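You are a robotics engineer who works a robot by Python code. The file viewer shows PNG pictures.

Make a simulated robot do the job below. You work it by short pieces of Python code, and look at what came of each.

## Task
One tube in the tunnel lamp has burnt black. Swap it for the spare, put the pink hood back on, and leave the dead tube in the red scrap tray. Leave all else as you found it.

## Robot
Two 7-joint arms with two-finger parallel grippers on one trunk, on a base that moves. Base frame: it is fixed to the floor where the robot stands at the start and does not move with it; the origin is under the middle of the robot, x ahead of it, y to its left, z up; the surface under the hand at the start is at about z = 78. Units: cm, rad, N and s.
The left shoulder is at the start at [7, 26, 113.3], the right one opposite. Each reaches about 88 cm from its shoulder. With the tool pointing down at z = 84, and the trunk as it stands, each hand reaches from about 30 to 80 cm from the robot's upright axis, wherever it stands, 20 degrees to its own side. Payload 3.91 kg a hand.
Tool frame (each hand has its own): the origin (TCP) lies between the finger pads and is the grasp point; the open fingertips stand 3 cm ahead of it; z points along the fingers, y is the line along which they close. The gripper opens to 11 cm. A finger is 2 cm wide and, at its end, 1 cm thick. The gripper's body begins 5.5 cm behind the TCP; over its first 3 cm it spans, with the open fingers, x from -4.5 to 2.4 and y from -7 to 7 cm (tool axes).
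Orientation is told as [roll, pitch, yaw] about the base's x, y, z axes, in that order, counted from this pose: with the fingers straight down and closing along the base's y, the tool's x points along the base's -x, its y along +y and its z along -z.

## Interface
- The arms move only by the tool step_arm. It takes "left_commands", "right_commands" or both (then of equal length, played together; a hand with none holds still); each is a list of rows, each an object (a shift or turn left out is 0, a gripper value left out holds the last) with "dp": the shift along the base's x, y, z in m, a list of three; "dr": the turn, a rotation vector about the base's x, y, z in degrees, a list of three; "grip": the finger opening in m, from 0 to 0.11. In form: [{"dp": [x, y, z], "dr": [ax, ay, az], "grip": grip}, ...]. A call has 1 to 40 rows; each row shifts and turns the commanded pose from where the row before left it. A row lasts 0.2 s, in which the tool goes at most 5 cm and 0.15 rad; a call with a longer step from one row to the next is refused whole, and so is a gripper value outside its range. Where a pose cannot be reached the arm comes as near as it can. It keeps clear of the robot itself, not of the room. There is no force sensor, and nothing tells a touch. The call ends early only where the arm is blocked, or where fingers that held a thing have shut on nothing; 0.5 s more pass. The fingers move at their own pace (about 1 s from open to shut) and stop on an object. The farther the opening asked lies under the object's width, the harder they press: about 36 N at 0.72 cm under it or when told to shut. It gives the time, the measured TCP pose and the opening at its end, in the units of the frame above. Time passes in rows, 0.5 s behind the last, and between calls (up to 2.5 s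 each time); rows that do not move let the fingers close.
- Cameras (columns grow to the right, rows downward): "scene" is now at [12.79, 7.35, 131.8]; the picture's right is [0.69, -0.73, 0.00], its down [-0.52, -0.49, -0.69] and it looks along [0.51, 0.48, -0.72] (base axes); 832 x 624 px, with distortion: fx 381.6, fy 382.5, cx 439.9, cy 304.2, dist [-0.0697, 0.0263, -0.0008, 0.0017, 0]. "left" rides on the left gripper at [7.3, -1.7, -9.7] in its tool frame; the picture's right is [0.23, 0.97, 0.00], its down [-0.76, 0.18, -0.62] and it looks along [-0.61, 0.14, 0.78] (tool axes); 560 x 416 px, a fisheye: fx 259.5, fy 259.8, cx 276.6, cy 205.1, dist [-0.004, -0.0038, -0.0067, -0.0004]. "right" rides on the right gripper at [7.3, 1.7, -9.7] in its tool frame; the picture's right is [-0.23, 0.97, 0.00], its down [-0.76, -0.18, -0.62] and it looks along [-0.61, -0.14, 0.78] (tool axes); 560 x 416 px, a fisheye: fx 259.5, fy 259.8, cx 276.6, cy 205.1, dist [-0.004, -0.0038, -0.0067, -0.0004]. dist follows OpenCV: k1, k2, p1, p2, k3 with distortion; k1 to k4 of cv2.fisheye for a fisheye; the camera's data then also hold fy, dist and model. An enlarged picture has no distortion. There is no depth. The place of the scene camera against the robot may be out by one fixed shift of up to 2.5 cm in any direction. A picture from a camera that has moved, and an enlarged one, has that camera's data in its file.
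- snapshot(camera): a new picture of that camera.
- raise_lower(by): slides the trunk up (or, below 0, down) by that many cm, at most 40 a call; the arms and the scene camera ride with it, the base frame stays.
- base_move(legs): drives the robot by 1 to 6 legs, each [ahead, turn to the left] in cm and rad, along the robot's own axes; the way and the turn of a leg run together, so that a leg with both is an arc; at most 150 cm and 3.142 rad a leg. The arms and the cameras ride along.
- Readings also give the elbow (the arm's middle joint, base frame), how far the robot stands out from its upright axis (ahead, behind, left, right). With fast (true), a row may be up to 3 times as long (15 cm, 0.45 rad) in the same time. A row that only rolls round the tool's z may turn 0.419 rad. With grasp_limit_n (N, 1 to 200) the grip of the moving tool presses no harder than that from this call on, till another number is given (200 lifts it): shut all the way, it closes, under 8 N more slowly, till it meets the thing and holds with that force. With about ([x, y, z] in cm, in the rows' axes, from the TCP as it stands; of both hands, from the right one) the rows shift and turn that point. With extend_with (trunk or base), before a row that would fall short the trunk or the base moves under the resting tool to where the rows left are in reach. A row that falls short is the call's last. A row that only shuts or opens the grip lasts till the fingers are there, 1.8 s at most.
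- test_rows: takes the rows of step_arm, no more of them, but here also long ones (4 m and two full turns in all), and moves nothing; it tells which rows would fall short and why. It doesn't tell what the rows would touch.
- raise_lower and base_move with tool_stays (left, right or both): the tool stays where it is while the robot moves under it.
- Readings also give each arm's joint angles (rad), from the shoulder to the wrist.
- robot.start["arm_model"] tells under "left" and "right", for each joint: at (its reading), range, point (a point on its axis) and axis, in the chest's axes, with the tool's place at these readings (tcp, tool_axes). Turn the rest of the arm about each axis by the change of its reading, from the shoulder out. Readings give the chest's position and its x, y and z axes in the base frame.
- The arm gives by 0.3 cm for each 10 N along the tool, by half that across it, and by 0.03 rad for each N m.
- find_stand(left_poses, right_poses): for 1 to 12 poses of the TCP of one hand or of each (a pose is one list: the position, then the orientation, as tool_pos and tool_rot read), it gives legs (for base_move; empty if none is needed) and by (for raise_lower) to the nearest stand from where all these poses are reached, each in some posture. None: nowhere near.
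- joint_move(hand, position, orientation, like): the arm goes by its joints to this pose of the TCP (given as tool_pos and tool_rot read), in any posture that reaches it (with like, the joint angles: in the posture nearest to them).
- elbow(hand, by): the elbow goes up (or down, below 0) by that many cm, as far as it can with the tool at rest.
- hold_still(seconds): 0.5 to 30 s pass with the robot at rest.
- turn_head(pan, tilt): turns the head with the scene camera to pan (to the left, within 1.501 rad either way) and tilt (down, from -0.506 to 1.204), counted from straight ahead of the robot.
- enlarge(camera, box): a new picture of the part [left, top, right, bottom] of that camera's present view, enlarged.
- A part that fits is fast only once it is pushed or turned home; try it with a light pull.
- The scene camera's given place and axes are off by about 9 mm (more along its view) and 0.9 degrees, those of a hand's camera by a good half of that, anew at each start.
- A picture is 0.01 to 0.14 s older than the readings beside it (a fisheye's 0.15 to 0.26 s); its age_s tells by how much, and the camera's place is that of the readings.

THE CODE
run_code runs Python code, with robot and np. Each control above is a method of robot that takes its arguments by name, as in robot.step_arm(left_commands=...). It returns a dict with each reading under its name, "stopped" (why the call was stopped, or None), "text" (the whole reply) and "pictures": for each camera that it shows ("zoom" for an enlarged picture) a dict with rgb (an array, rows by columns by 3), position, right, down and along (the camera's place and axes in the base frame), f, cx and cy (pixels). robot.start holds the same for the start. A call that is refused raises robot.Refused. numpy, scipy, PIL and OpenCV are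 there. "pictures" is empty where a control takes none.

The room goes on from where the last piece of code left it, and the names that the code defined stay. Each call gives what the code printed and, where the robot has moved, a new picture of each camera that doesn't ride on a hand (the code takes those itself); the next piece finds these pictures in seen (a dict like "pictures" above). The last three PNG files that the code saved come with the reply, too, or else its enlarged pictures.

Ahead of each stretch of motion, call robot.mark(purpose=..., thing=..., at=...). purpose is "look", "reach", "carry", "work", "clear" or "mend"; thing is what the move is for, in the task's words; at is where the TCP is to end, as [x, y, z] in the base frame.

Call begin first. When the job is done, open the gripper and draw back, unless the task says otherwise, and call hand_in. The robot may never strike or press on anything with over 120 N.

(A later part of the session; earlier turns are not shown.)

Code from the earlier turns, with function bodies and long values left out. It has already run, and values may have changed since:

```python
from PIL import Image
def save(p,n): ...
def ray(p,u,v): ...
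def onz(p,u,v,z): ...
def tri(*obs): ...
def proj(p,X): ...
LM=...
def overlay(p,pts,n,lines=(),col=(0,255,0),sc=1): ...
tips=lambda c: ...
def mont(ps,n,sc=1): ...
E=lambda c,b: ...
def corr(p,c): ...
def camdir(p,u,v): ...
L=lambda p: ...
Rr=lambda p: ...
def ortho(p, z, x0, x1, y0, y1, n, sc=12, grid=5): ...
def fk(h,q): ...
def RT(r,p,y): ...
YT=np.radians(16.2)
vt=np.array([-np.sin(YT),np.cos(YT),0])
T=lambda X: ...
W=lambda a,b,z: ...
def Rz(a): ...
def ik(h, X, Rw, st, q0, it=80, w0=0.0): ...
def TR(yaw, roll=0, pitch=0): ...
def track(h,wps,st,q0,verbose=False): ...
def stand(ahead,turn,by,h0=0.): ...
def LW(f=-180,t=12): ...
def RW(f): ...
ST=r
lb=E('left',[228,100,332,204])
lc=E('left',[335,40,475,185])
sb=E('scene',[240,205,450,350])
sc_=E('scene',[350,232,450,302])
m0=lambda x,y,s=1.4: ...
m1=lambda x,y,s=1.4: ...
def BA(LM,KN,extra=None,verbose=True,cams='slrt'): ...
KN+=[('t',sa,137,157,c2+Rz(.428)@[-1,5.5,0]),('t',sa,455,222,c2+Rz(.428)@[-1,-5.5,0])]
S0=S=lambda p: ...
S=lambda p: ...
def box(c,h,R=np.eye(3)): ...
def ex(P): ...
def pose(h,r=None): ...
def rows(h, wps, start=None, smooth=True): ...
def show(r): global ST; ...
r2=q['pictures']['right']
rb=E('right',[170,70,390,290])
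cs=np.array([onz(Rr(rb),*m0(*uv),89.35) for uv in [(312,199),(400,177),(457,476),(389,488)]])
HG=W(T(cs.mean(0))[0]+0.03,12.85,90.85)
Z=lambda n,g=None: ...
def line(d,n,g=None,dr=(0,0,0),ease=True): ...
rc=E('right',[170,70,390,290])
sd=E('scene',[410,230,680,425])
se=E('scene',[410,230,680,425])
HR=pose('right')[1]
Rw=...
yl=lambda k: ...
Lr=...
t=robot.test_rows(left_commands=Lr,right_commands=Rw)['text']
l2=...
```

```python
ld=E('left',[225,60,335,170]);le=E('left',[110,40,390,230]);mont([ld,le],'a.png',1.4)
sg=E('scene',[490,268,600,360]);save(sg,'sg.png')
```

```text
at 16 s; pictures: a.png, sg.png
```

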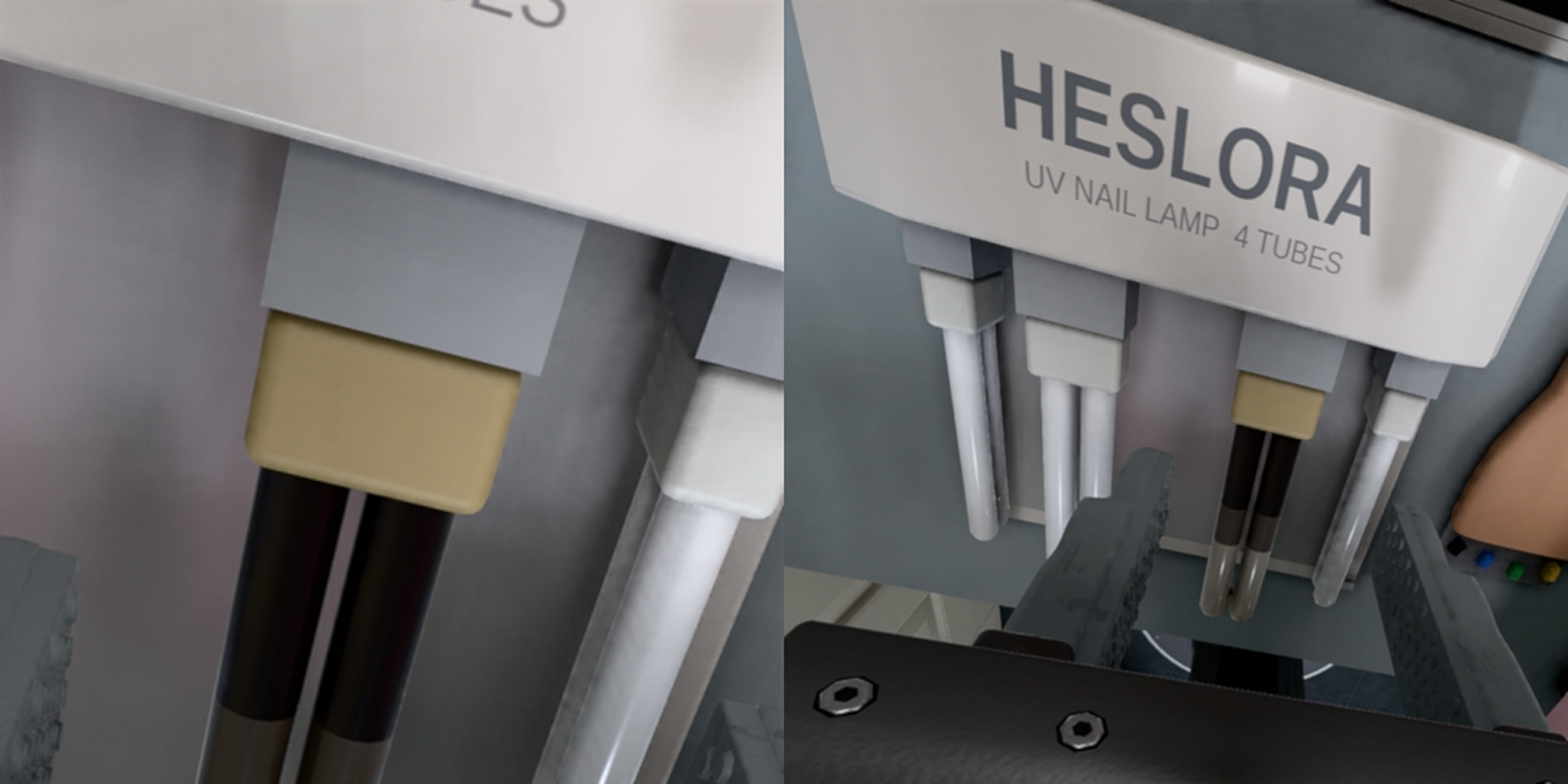

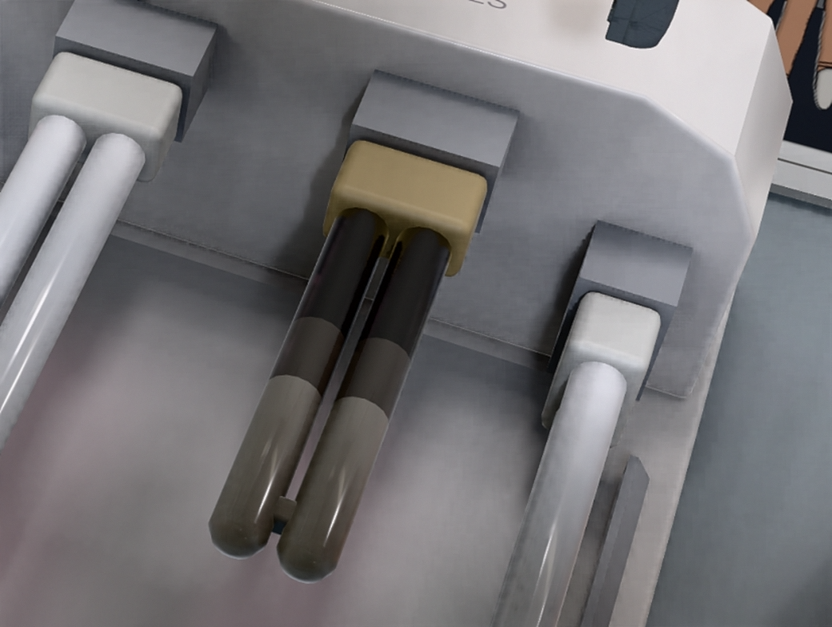

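```python
LM.update({
'sL':[('l',ld,*m0(261,304)),('t',sg,351,123)],
'sR':[('l',ld,*m0(541,376)),('t',sg,501,168)],
's4L':[('l',ld,*m0(697,357)),('t',sg,582,280)],
's4R':[('l',le,*m1(1438,399)),('t',sg,678,307)],
's2R':[('l',le,*m1(1123,337)),('t',sg,194,77)],
's2L':[('l',le,*m1(1017,313)),('t',sg,55,35)],
})
for k,uv in dict(blue=(1485,559),green=(1517,571),yellow=(1551,575)).items(): LM[k].append(('l',le,*m1(*uv)))
LM['hole'].append(('l',l2,*m0(683,174,1.6)));LM['red'].append(('l',l2,*m0(698,247,1.6)))
LM['blue'].append(('r',rb,*m0(390,608)));LM['green'].append(('r',rb,*m0(393,638)))
LM['hFL'].append(('r',r2,*m0(229,63,1.6)))
LM['hBRt'].append(('r',rb,*m0(712,513)))
def ex(P):
    o=[]
    for g in (('hFL','hFRs','hBLs','hBRs'),('hFLt','hFRt','hBLt','hBRt'),('sL','sR','s2L','s2R')):
        z=np.array([P[k][2] for k in g]);o.append((z-z.mean())/.03)
    return np.concatenate(o)
PTS=BA(LM,KN,ex)
```

```text
s [-0.679  2.039  2.77  -0.415 -1.008  0.484]
l [-0.18   0.51   0.426  0.103  0.057 -0.282]
r [-0.642 -0.013 -0.176  0.101  0.691  0.123]
t [-0.688  2.067  2.861 -0.425 -0.969  0.499]
blue [58.04 -5.48 79.08] [0.06 0.1  0.05 0.1  0.08 0.13]
green [57.77 -7.65 79.1 ] [0.06 0.03 0.04 0.06 0.11 0.17]
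yellow [58.04 -9.72 79.31] [0.03 0.05 0.05 0.06 0.04]
red [ 64.66 -11.98  79.05] [0.03 0.07 0.08 0.02 0.05]
hole [69.76 -6.47 80.41] [0.09 0.09 0.16 0.06 0.08]
d1 [ 55.1  -19.52  80.37] [0.01 0.03 0.03]
d2 [ 52.67 -22.27  80.33] [0.01 0.01 0.01]
d3 [ 51.67 -25.49  80.39] [0.01 0.01]
d4 [ 53.22 -28.66  80.32] [0.02 0.01]
d5 [ 62.19 -32.84  80.26] [0.05 0.04]
pin [ 64.59 -24.25  80.86] [0.02 0.02]
bcorner [ 48.71 -16.77  79.48] [0.02 0.06 0.04]
hFL [54.51 22.75 86.64] [0.06 0.11 0.04 0.07 0.15 0.1  0.04]
bFR [53.89  1.4  78.63] [0.09 0.02 0.06]
poster [77.12 35.46 78.39] [0.19 0.03 0.17 0.02 0.02]
hFLt [54.53 20.57 87.58] [0.18 0.19 0.1 ]
hFRt [54.79  5.09 87.58] [0.05 0.08 0.04]
hFRs [54.76  2.78 86.64] [0.07 0.07 0.07 0.07 0.06]
hBRt [69.17  5.16 87.58] [0.03 0.16 0.1  0.1 ]
hBLt [68.98 20.76 87.58] [0.06 0.09 0.15]
hBLs [68.92 22.91 86.64] [0.11 0.06 0.09 0.04]
hBRs [69.17  2.97 86.63] [0.07 0.09 0.05 0.04 0.02]
plugN [67.99 43.75 79.36] [0.02 0.04]
plugF [69.53 43.85 79.44] [0.01 0.06 0.05 0.06]
tcorner [45.66 56.9  77.91] [0.04 0.06 0.05]
sL [66.97 11.04 86.43] [0.01 0.03]
sR [66.98  7.63 86.43] [0.   0.01]
s4L [66.99  5.22 83.79] [0.01 0.02]
s4R [67.04  3.03 83.85] [0.01 0.03]
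s2R [67.   14.82 86.43] [0.01 0.04]
s2L [66.91 18.18 86.43] [0.02 0.06]
known [0.1  0.13 0.19 0.12 0.09 0.05 0.24 0.02 0.05 0.02 0.04 0.03 0.03 0.03
 0.03 0.01 0.16]
at 16 s; pictures: none, as the robot has not moved
```

```python
# tube frame: origin at the cap's rear (plug side) face centre, x toward the plug
CW,CH,CLn=3.2,1.8,1.8
def tube(o,R):
    ls=box(o+R@[-CLn/2,0,0],[CLn/2,CW/2,CH/2],R)+box(o+R@[.75,0,0],[.75,.8,.6],R)
    for s in(-.75,.75):
        ls+=[[o+R@[-CLn,s,0],o+R@[-11.8,s,0]]]
    return ls
RL=Rz(YT+np.radians(.55))
SO=W(66.97,9.34,85.33)
def ov(p,lines,pts=(),sc=1):
    overlay(p,pts,'/tmp/_o.png',lines,sc=sc);return {'rgb':np.array(Image.open('/tmp/_o.png'))}
mont([ov(L(ld),tube(SO,RL),sc=1.4),ov(L(le),tube(SO,RL),sc=1.4)],'a.png');overlay(S(sg),[],'o2.png',tube(SO,RL))
tN=tri((L(lb),*m0(118,263)),(S(sc_),633,426))[0];tF=tri((L(lb),*m0(97,330)),(S(sc_),664,388))[0];print(T(tN),T(tF))
pm=(PTS['plugN']+PTS['plugF'])/2-[0,0,.6];d=pm-(tN+tF)/2;print(T(pm),T(d),np.degrees(np.arctan2(d[1],d[0])-YT),np.linalg.norm(d))
RS=Rz(np.arctan2(d[1],d[0]));SP=pm-RS@[1.3,0,0];print(T(SP))
overlay(L(lb),[],'o3.png',tube(SP,RS),sc=1.4)
```

```text
[67.96 31.17 78.63] [69.52 31.18 78.47]
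[68.76 43.8  78.8 ] [ 0.01 12.63  0.25] 89.9335802550583 12.628992703866674
[68.76 42.5  78.8 ]
at 16 s; pictures: a.png, o2.png, o3.png
```

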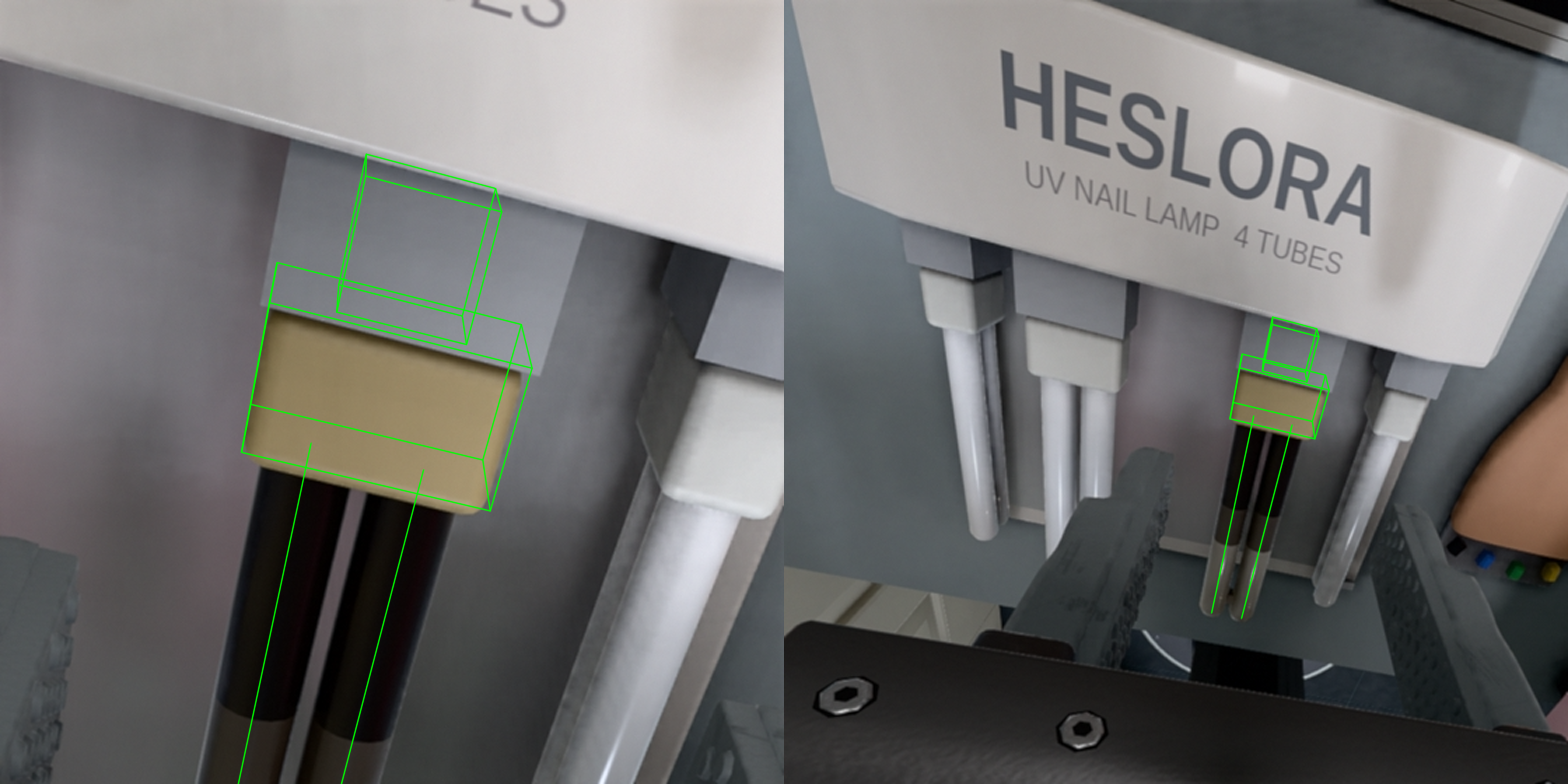

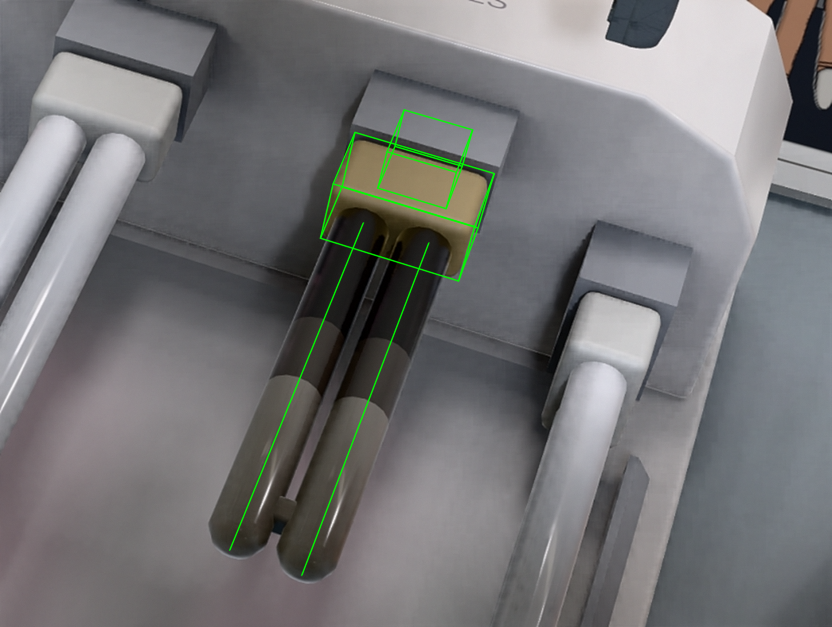

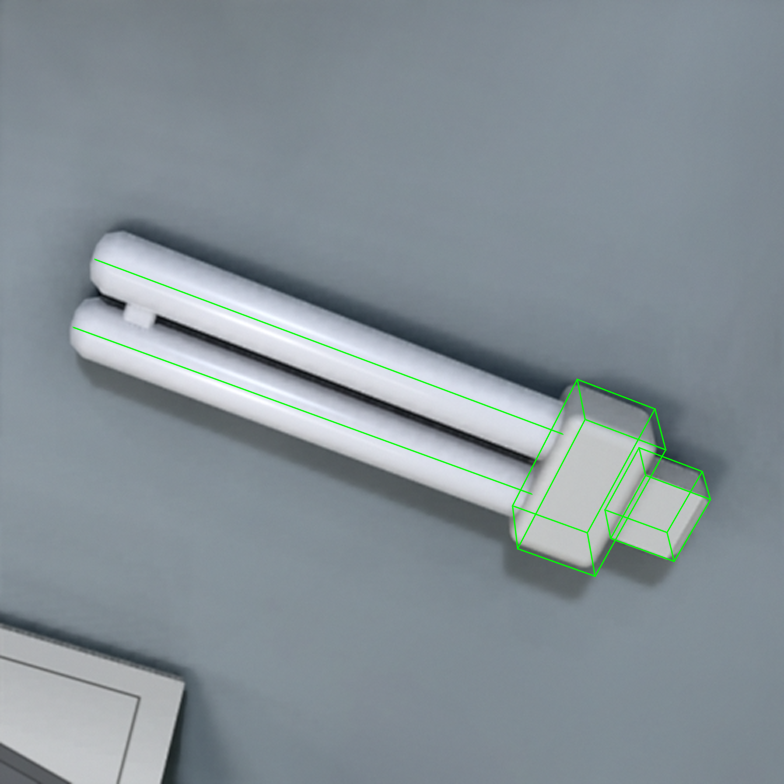

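```python
DG=W(65.72,9.34,87.62)
robot.mark(purpose='reach',thing='dead tube',at=DG.round(1).tolist())
show(robot.step_arm(left_commands=line(DG-pose('left')[0],6,4.8)+Z(1)))
lg=E('left',[170,90,390,310]);sh=E('scene',[490,268,600,360])
overlay(L(lg),[],'o1.png',tube(SO,RL),sc=1.4);overlay(S(sh),[],'o2.png',tube(SO,RL))
```

```text
t 17.7 stopped None chest [8.29, 1.85, 113.29]
left [65.8   9.22 87.72] yaw,pitch,roll [-179.55    0.34    0.11] w 4.79 elbow [ 47.85  24.15 123.35] [1.894, -0.127, -2.236, 1.26, -0.976, 0.517, -0.274]
right [ 59.88 -17.12 101.8 ] yaw,pitch,roll [-89.25   0.06  -0.06] w 1.65 elbow [ 48.85 -38.31 133.  ] [2.238, 0.541, -2.066, 1.969, -1.237, 0.469, -1.646]
at 18 s; pictures: scene, o1.png, o2.png
```

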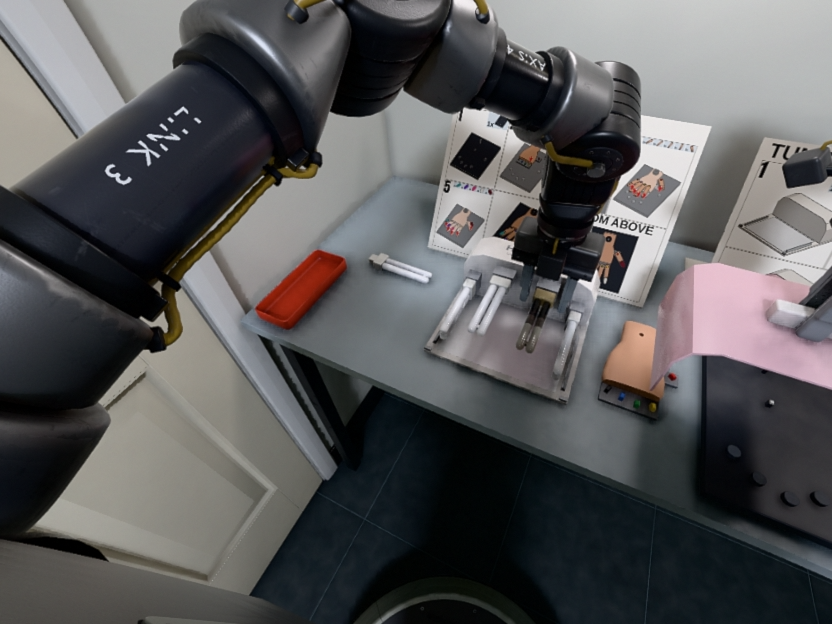

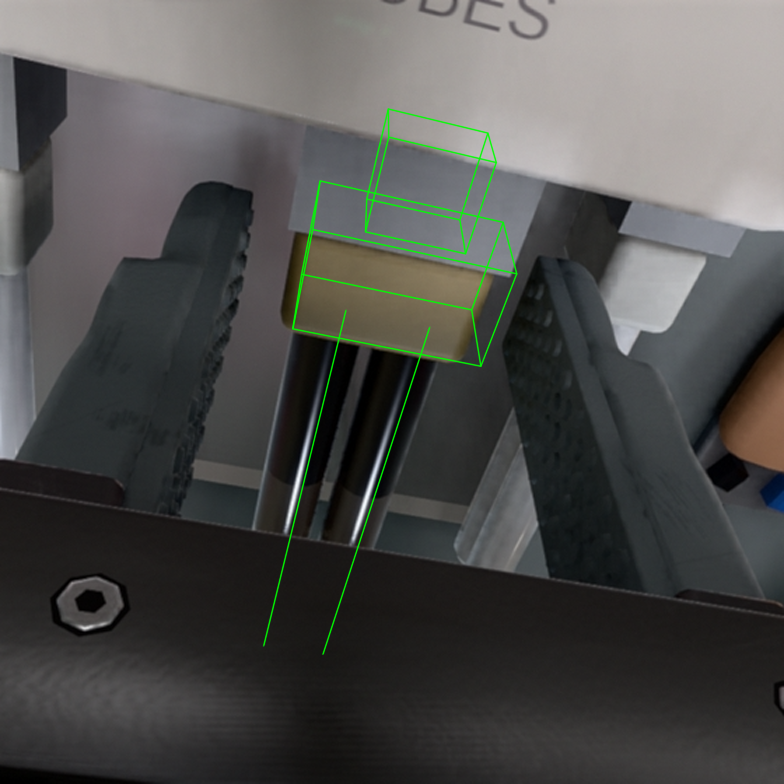

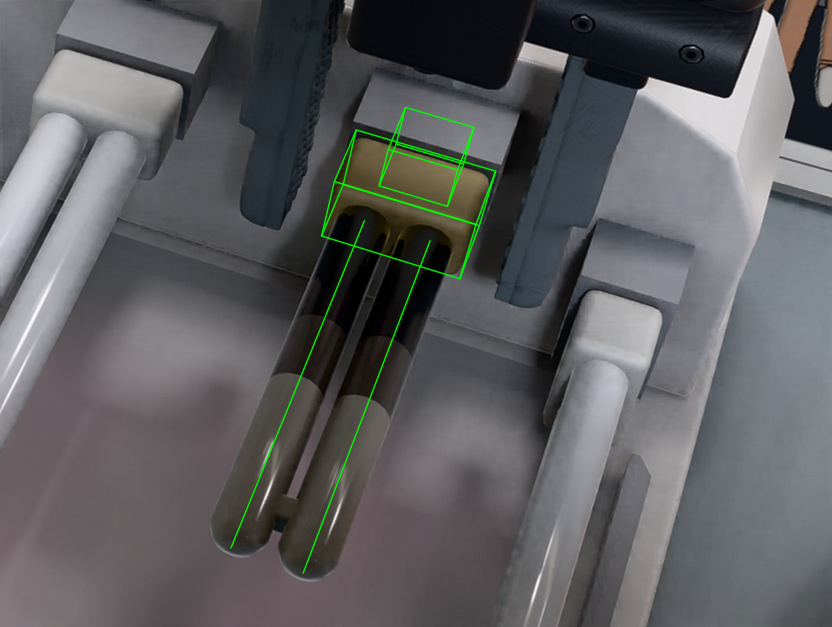

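```python
p,R=pose('left')
a=onz(L(lg),*m0(289,231),86.43);b=onz(L(lg),*m0(520,277),86.43);print(T(a),T(b),T((a+b)/2-p))
for z in(84.6,84.72,84.9):
    a=onz(S(sh),279,229,z);b=onz(S(sh),495,299,z);print(z,T(a),T(b),T((a+b)/2),np.linalg.norm(a-b))
def fingers(h,w=None):
    p,R=pose(h);w=(w or ST[h+'_gripper_width'])/2
    return [[p+R@[x,s*w,z] for x,z in((-1,-2),(-1,3),(1,3),(1,-2))] for s in(-1,1)]
overlay(L(lg),[],'o1.png',fingers('left'),sc=1.4);overlay(S(sh),[],'o2.png',fingers('left'))
print(R.T@(np.array(lg['position'])-p))
```

```text
[66.94 11.27 86.43] [67.04  7.73 86.43] [ 1.19  0.28 -1.29]
84.6 [64.79 11.84 84.6 ] [64.75  6.84 84.6 ] [64.77  9.34 84.6 ] 4.994372971890737
84.72 [64.67 11.82 84.72] [64.63  6.84 84.72] [64.65  9.33 84.72] 4.980594945110067
84.9 [64.5  11.79 84.9 ] [64.46  6.83 84.9 ] [64.48  9.31 84.9 ] 4.9599279049390494
[ 7.251 -1.946 -9.58 ]
at 18 s; pictures: o1.png, o2.png
```

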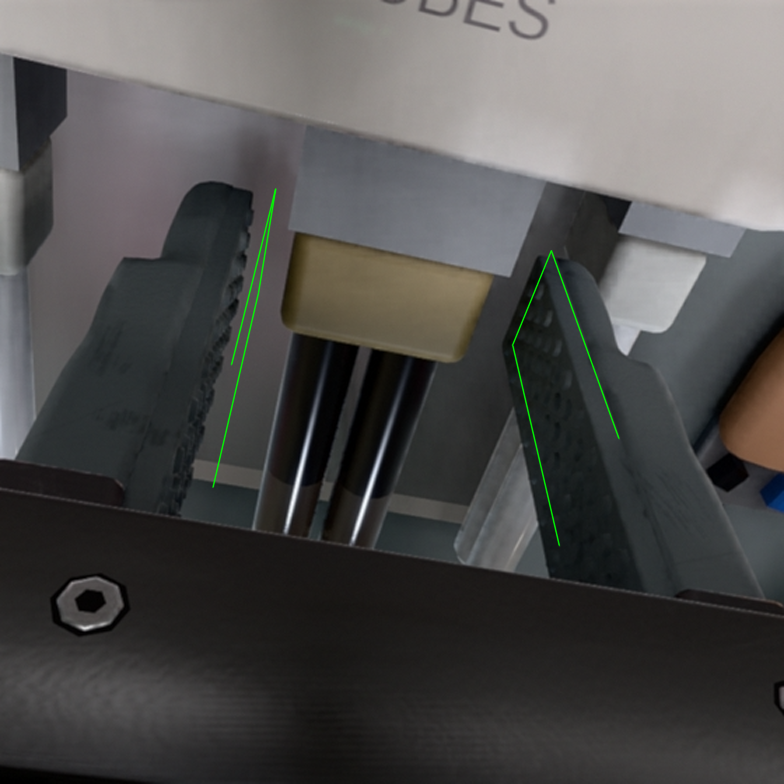

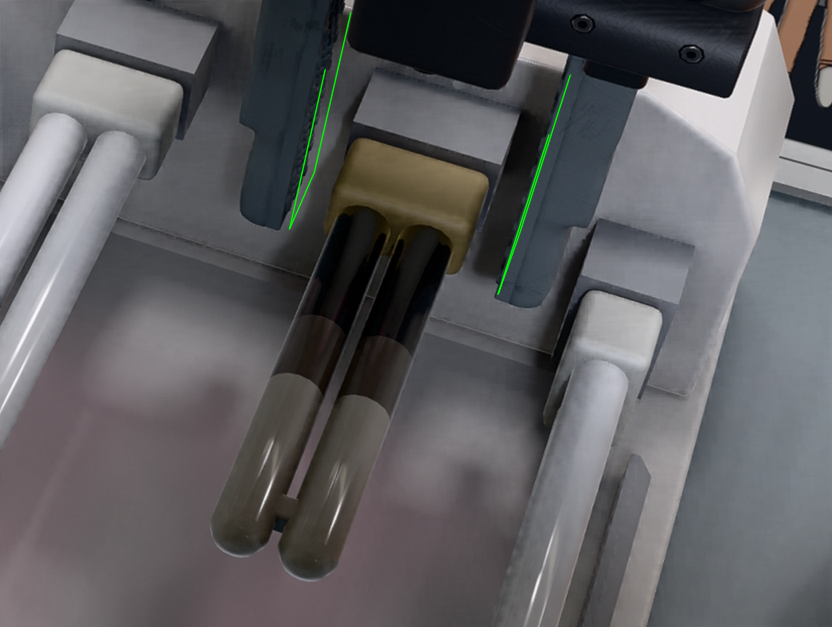

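```python
show(robot.step_arm(left_commands=[{'grip':0.0}],grasp_limit_n=30))
DEAD0=pose('left');DEADST=ST
lh=E('left',[170,90,390,310]);si=E('scene',[490,268,600,360])
ax=RL[:,0]
robot.mark(purpose='work',thing='dead tube',at=(DG-3*ax).round(1).tolist())
show(robot.step_arm(left_commands=line(-0.9*ax,4,ease=False)))
li=E('left',[170,90,390,310]);sj=E('scene',[490,268,600,360])
mont([lh,li],'a.png',1.4);mont([si,sj],'b.png')
```

```text
t 18.9 stopped None chest [8.27, 1.83, 113.29]
left [65.8   9.23 87.72] yaw,pitch,roll [-179.55    0.17   -0.29] w 3.1 elbow [ 48.41  24.25 123.44] [1.894, -0.122, -2.232, 1.267, -0.97, 0.51, -0.271]
right [ 59.86 -17.12 101.82] yaw,pitch,roll [-89.25   0.06  -0.06] w 1.65 elbow [ 48.85 -38.31 133.  ] [2.238, 0.541, -2.066, 1.969, -1.237, 0.471, -1.646]
t 20.1 stopped None chest [8.27, 1.83, 113.29]
left [64.77  9.33 87.59] yaw,pitch,roll [-179.55    0.06   -0.29] w 3.1 elbow [ 48.31  25.13 123.55] [1.899, -0.103, -2.211, 1.323, -0.974, 0.476, -0.243]
right [ 59.87 -17.12 101.81] yaw,pitch,roll [-89.25   0.06  -0.06] w 1.65 elbow [ 48.85 -38.31 133.  ] [2.238, 0.541, -2.066, 1.969, -1.237, 0.469, -1.646]
at 20 s; pictures: scene, a.png, b.png
```

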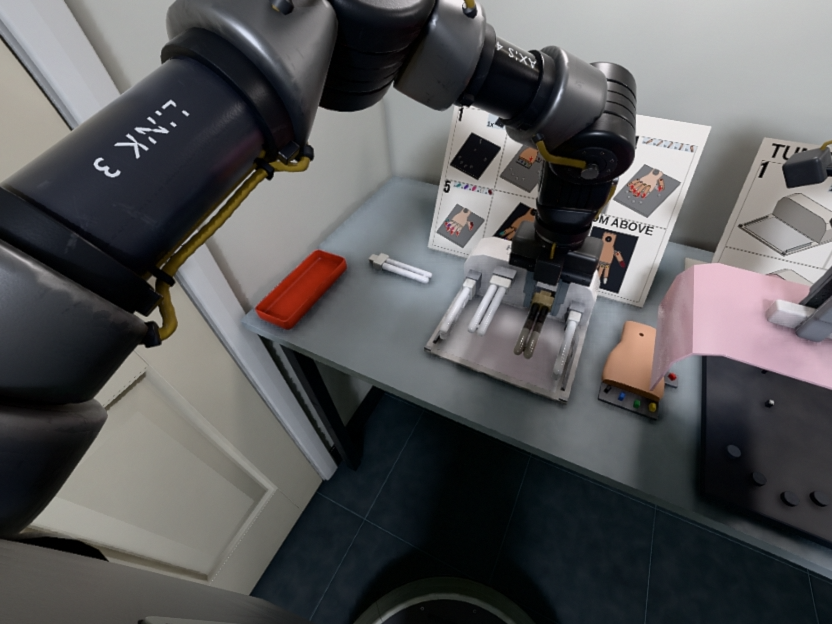

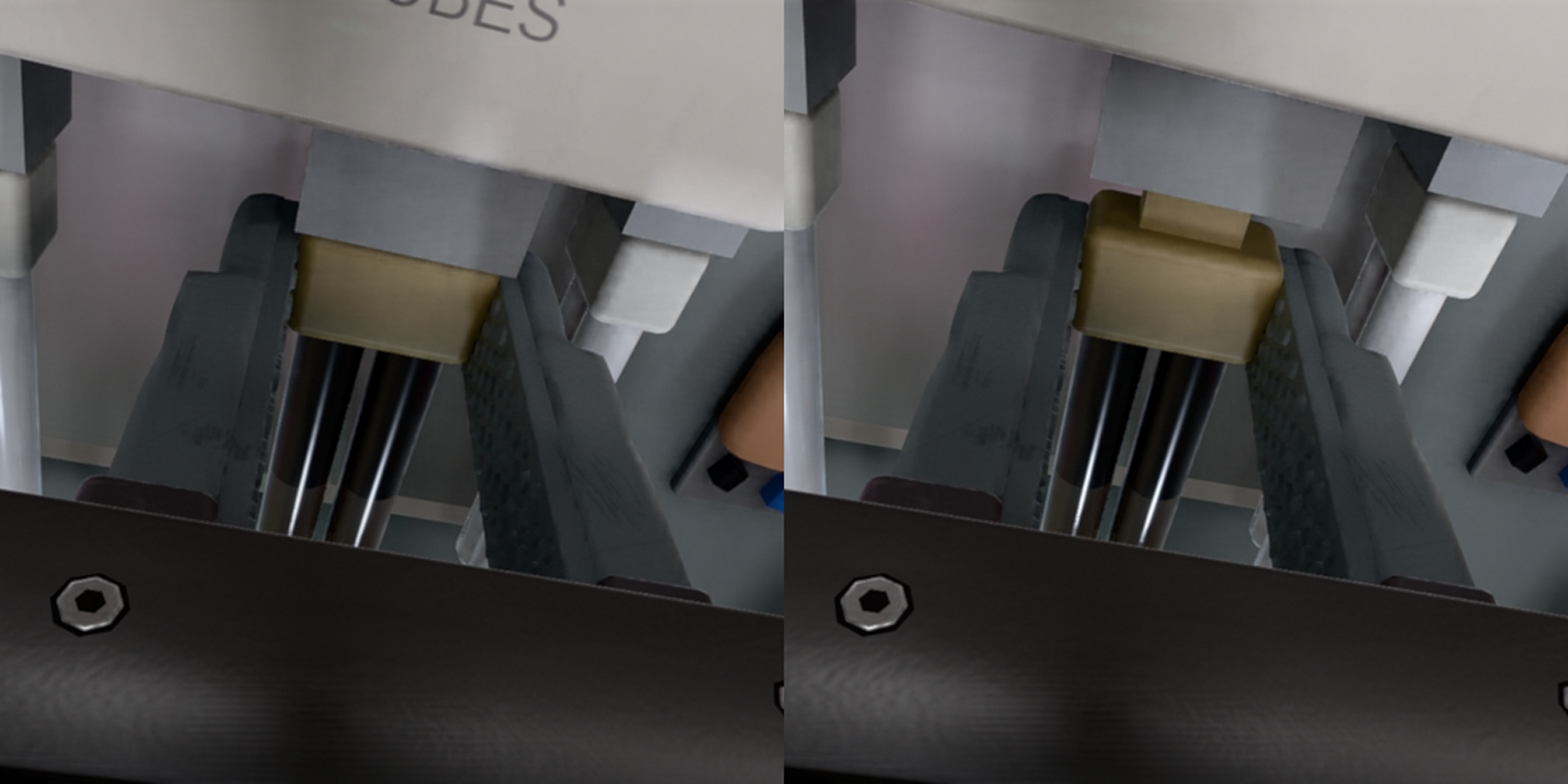

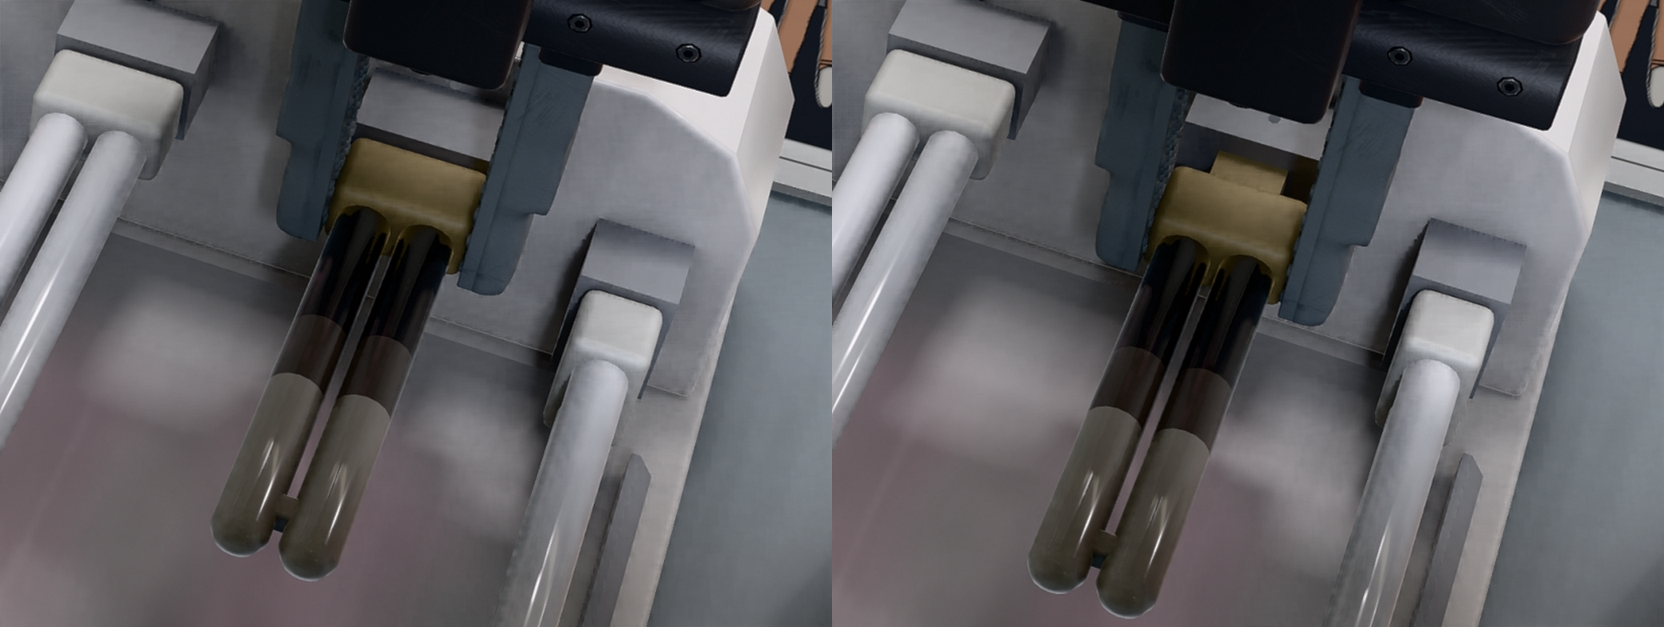

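```python
show(robot.step_arm(left_commands=line(-1.6*ax,3)+Z(1)))
OUT0=pose('left');OUTST=ST
BL=[170,90,390,310];BL2=[230,85,350,205];BS=[490,268,600,360]
lj=E('left',BL);lj2=E('left',BL2);sk=E('scene',BS);sk2=E('scene',[480,275,600,375])
mont([lj,lj2],'a.png',1.4);mont([sk,sk2],'b.png')
# tray and wall
for n,uv in dict(tl=(313,206),tr=(425,238),bl=(63,437),br=(189,488)).items(): print(n,T(onz(S(sb),*uv,80.4)))
for n,uv in dict(br=(1140,230),bl=(1300,318),tl=(980,735),tr=(846,682)).items(): print(n,T(onz(L(lc),*m1(*uv),80.4)))
print(T(tri((S(sb),319,243),(L(lc),*m1(965,692)))[0]))
print('frame edge',T(tri((S(sb),22,455),(L(lc),*m1(1303,355)))[0]))
sw=E('scene',[200,280,440,520]);Image.fromarray((255*(np.asarray(sw['rgb'])/255.)**0.6).astype('uint8')).save('sw.png')
```

```text
t 21.0 stopped None chest [8.3, 1.84, 113.29]
left [63.04  9.26 87.68] yaw,pitch,roll [-179.66    0.06   -0.29] w 3.1 elbow [ 48.19  25.69 124.19] [1.908, -0.077, -2.183, 1.407, -0.979, 0.435, -0.199]
right [ 59.89 -17.12 101.8 ] yaw,pitch,roll [-89.25   0.06  -0.06] w 1.65 elbow [ 48.85 -38.31 133.  ] [2.238, 0.541, -2.066, 1.967, -1.237, 0.471, -1.646]
tl [65.14 54.14 80.4 ]
tr [65.47 47.42 80.4 ]
bl [47.68 54.08 80.4 ]
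br [47.76 47.   80.4 ]
br [47.58 47.05 80.4 ]
bl [47.41 54.01 80.4 ]
tl [65.3  54.67 80.4 ]
tr [65.25 47.18 80.4 ]
[64.13 53.47 78.96]
frame edge [47.59 57.7  77.38]
at 21 s; pictures: scene, a.png, b.png, sw.png
```

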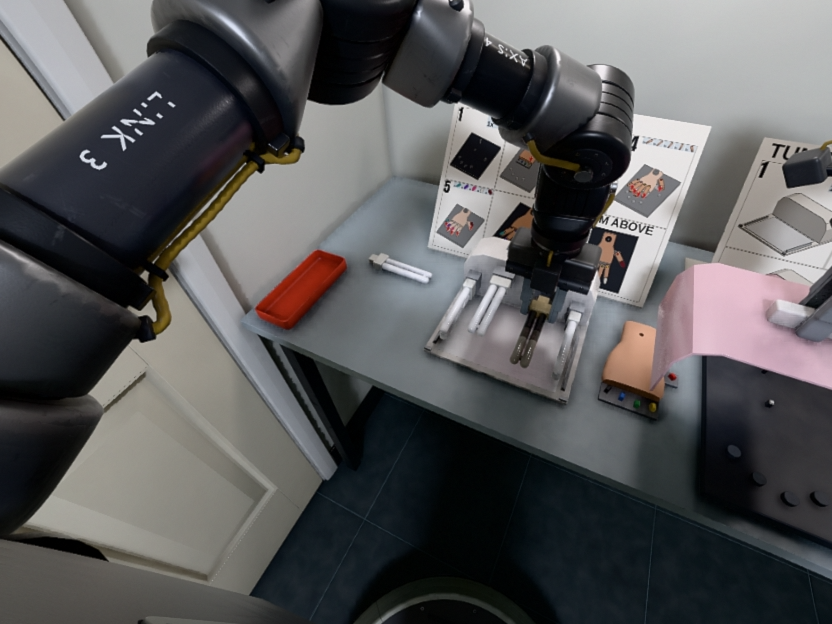

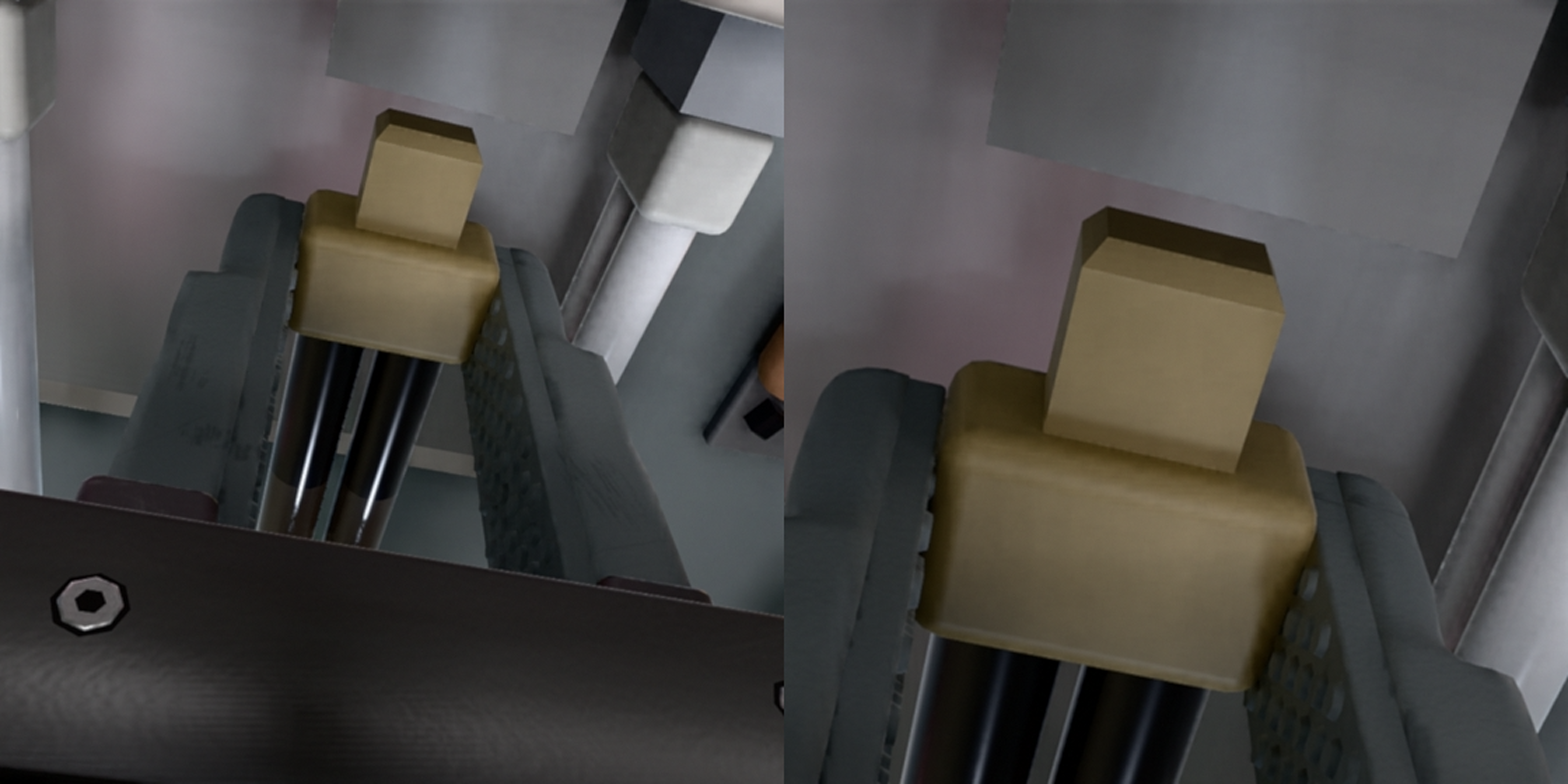

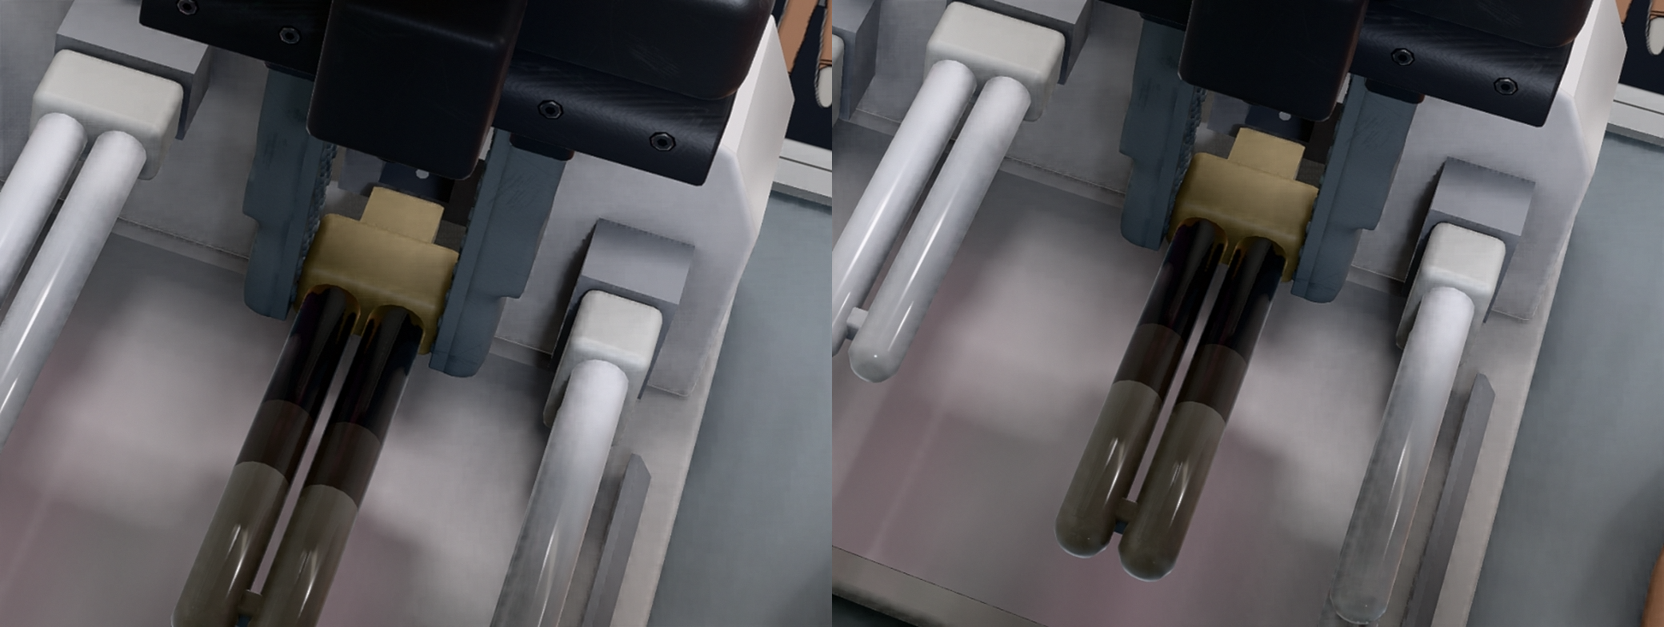

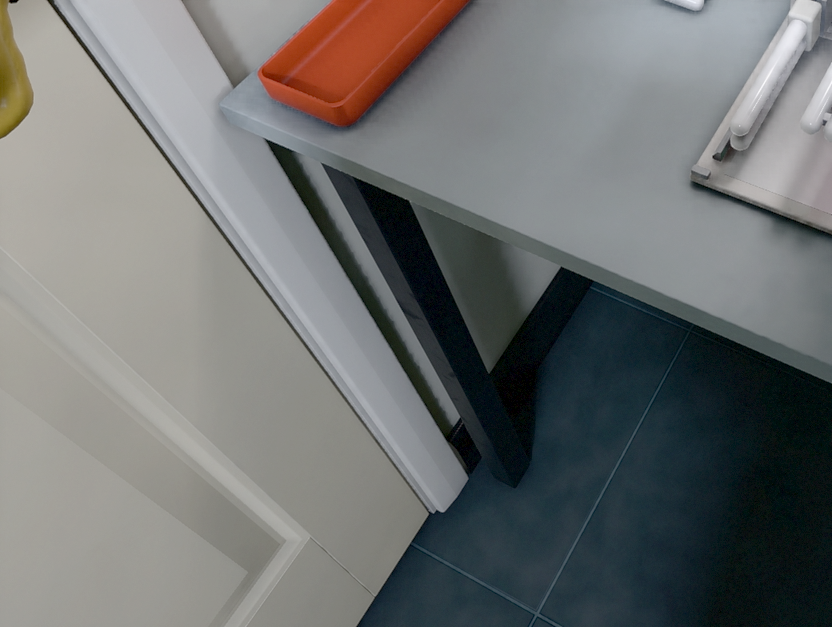

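```python
TG=W(60.4,50.35,81.8)
RT8=TR(-179.4,8)
st=(8.3,1.83,0.429,113.3)
track('left',[(W(62,30,93),TR(-179.4,4)),(W(60.4,48.5,87),RT8),(TG,RT8)],st,ST['left_joint angles'],True)
Rc=pose('left')[1]
Lr=rows('left',[(3,W(62.3,9.3,91.3),Rc,None),(2,W(62,13,93),Rc,None),(7,W(60.8,39,92),TR(-179.4,6),None),(4,W(60.4,48,87.5),RT8,None),(1,W(60.4,48.2,87.2),RT8,None)])+Z(1)
print(max(np.linalg.norm(r['dp']) for r in Lr));t=robot.test_rows(left_commands=Lr)['text'];print(t)
if t.startswith('every'):
    robot.mark(purpose='carry',thing='dead tube',at=TG.round(1).tolist())
    show(robot.step_arm(left_commands=Lr));print(ST['stands out'])
    l3=robot.snapshot(camera='left')['pictures']['left'];mont([l3],'l3.png',1.6)
    sl=E('scene',[515,265,585,317]);save(sl,'sl.png')
```

```text
left [62. 30. 93.] [ 2.09  0.3  -2.34  1.62 -1.02  0.43 -0.46] err 0.000 elbow [ 43.03  39.9  129.59] bmax 39.9
left [60.4 48.5 87. ] [ 2.02  0.54 -2.57  1.49 -0.95  0.33 -0.82] err 0.000 elbow [ 39.81  48.48 125.49] bmax 48.5
left [60.4  50.35 81.8 ] [ 1.9   0.56 -2.56  1.41 -0.89  0.28 -0.87] err 0.000 elbow [ 40.6   49.24 121.58] bmax 49.2
0.04299218445235034
every row is in reach
t 24.9 stopped None chest [8.3, 1.84, 113.32]
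left [60.57 48.35 87.08] yaw,pitch,roll [-179.35    0.27    8.31] w 3.1 elbow [ 39.31  50.37 122.48] [1.916, 0.621, -2.295, 1.445, -1.182, 0.227, -0.925]
right [ 59.93 -17.11 101.79] yaw,pitch,roll [-89.25   0.06  -0.06] w 1.65 elbow [ 49.   -38.27 133.01] [2.238, 0.539, -2.066, 1.967, -1.237, 0.469, -1.646]
[68.6, 28.4, 54.5, 50.8]
at 25 s; pictures: scene, l3.png, sl.png
```

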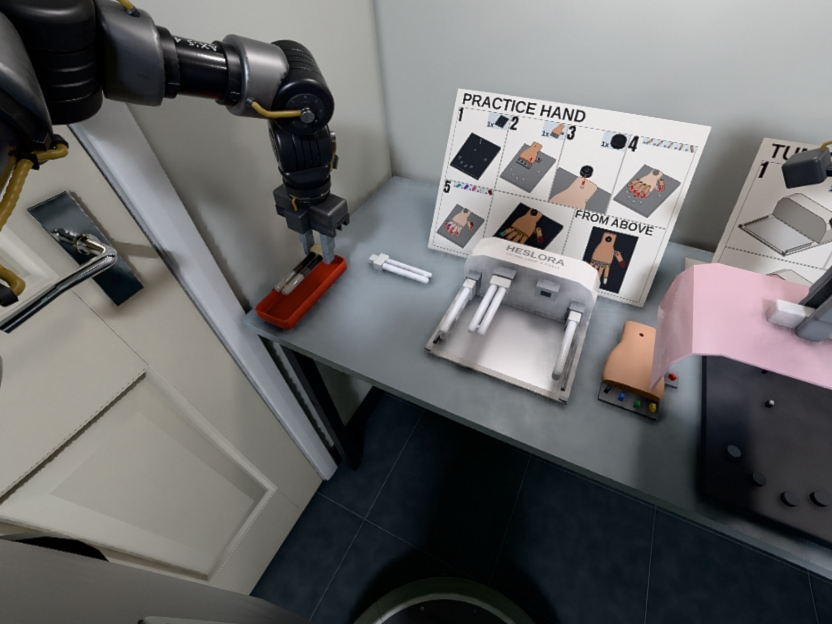

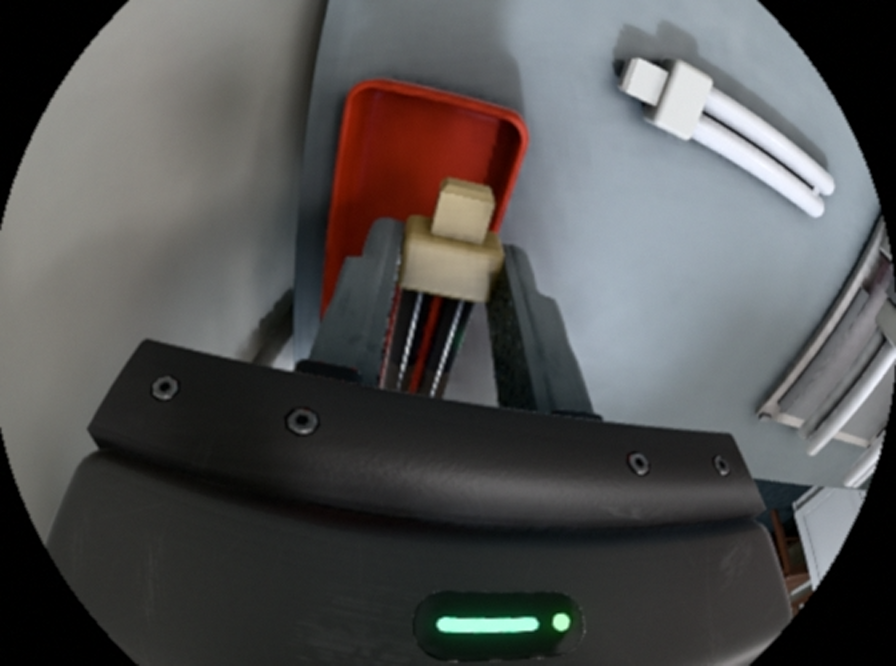

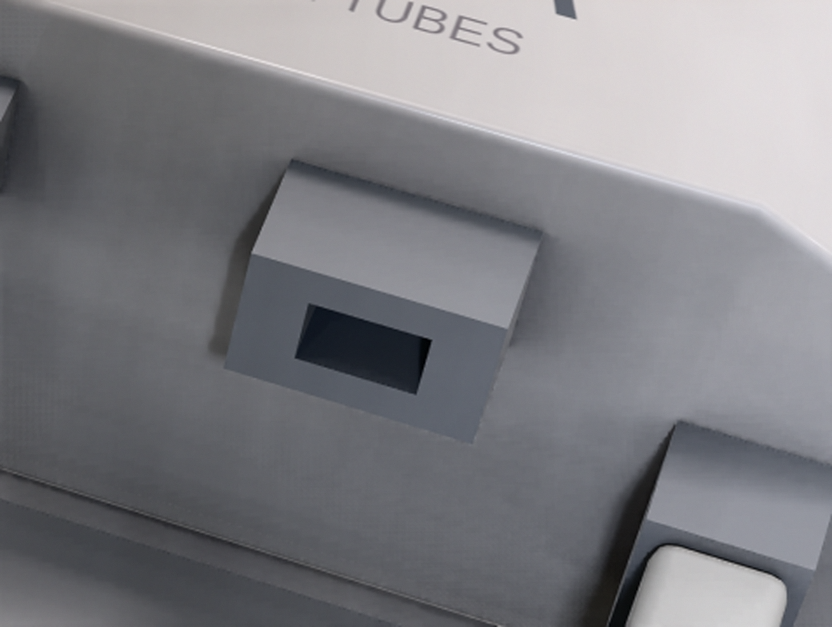

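```python
s4=seen['scene']
for n,uv in dict(door1=(428,514),door2=(360,616),frame1=(443,512),frame2=(468,477),skirt=(481,458),skirt2=(590,287),skirt3=(537,375)).items(): print(n,T(onz(S(sw),*uv,0)))
def joints(h,q=None):
    q=ST[h+'_joint angles'] if q is None else q
    p,R,P,A=fk(h,q);Rb=np.array(ST['chest axes']).T;c=np.array(ST['chest position'])
    return P@Rb.T+c,A@Rb.T,Rb@p+c
P,A,p=joints('left');print([T(x) for x in P],T(A[3]),T(p))
def circ(c,ax,r):
    u=np.cross(ax,[0,0,1.]);u/=np.linalg.norm(u);v=np.cross(ax,u)
    return [c+r*(np.cos(t)*u+np.sin(t)*v) for t in np.linspace(0,2*np.pi,30)]
se1=E('scene',[0,0,380,330])
ls=[circ(P[3]+A[3]*k,A[3],5) for k in(-5,0,5)]+[[P[2],P[3],P[4],P[5],P[6]]]+[[W(47.6,57.5,z) for z in(60,135)],[W(40.5,57.5,z) for z in(60,135)]]
overlay(S(se1),[],'o1.png',ls)
for tilt,X in [(8,W(60.4,50.3,81.8)),(14,W(60.6,49.9,81.9)),(18,W(60.6,49.7,82))]:
    track('left',[(X,TR(-179.4,tilt))],st,ST['left_joint angles'],True)
```

```text
door1 [41.47 59.89  0.  ]
door2 [28.64 59.99  0.  ]
frame1 [42.49 58.31  0.  ]
frame2 [47.42 58.04  0.  ]
skirt [50.16 57.95  0.  ]
skirt2 [77.99 58.17  0.  ]
skirt3 [62.99 57.66  0.  ]
[array([ 12.68,  19.02, 113.33]), array([ 11.63,  26.19, 113.33]), array([ 19.27,  33.98, 116.46]), array([ 39.33,  50.57, 122.27]), array([ 59.55,  43.11, 113.14]), array([ 60.55,  45.59, 105.86]), array([ 60.52,  46.38, 100.41])] [-0.19  0.52 -0.84] [60.45 48.32 87.05]
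left [60.4 50.3 81.8] [ 1.81  0.63 -2.32  1.37 -1.09  0.19 -0.97] err 0.000 elbow [ 39.68  51.12 118.87] bmax 51.1
left [60.6 49.9 81.9] [ 1.81  0.58 -2.34  1.4  -1.13  0.11 -0.91] err 0.000 elbow [ 40.89  49.62 119.16] bmax 49.6
left [60.6 49.7 82. ] [ 1.82  0.55 -2.35  1.42 -1.16  0.06 -0.86] err 0.000 elbow [ 41.64  48.6  119.3 ] bmax 48.6
at 25 s; pictures: o1.png
```

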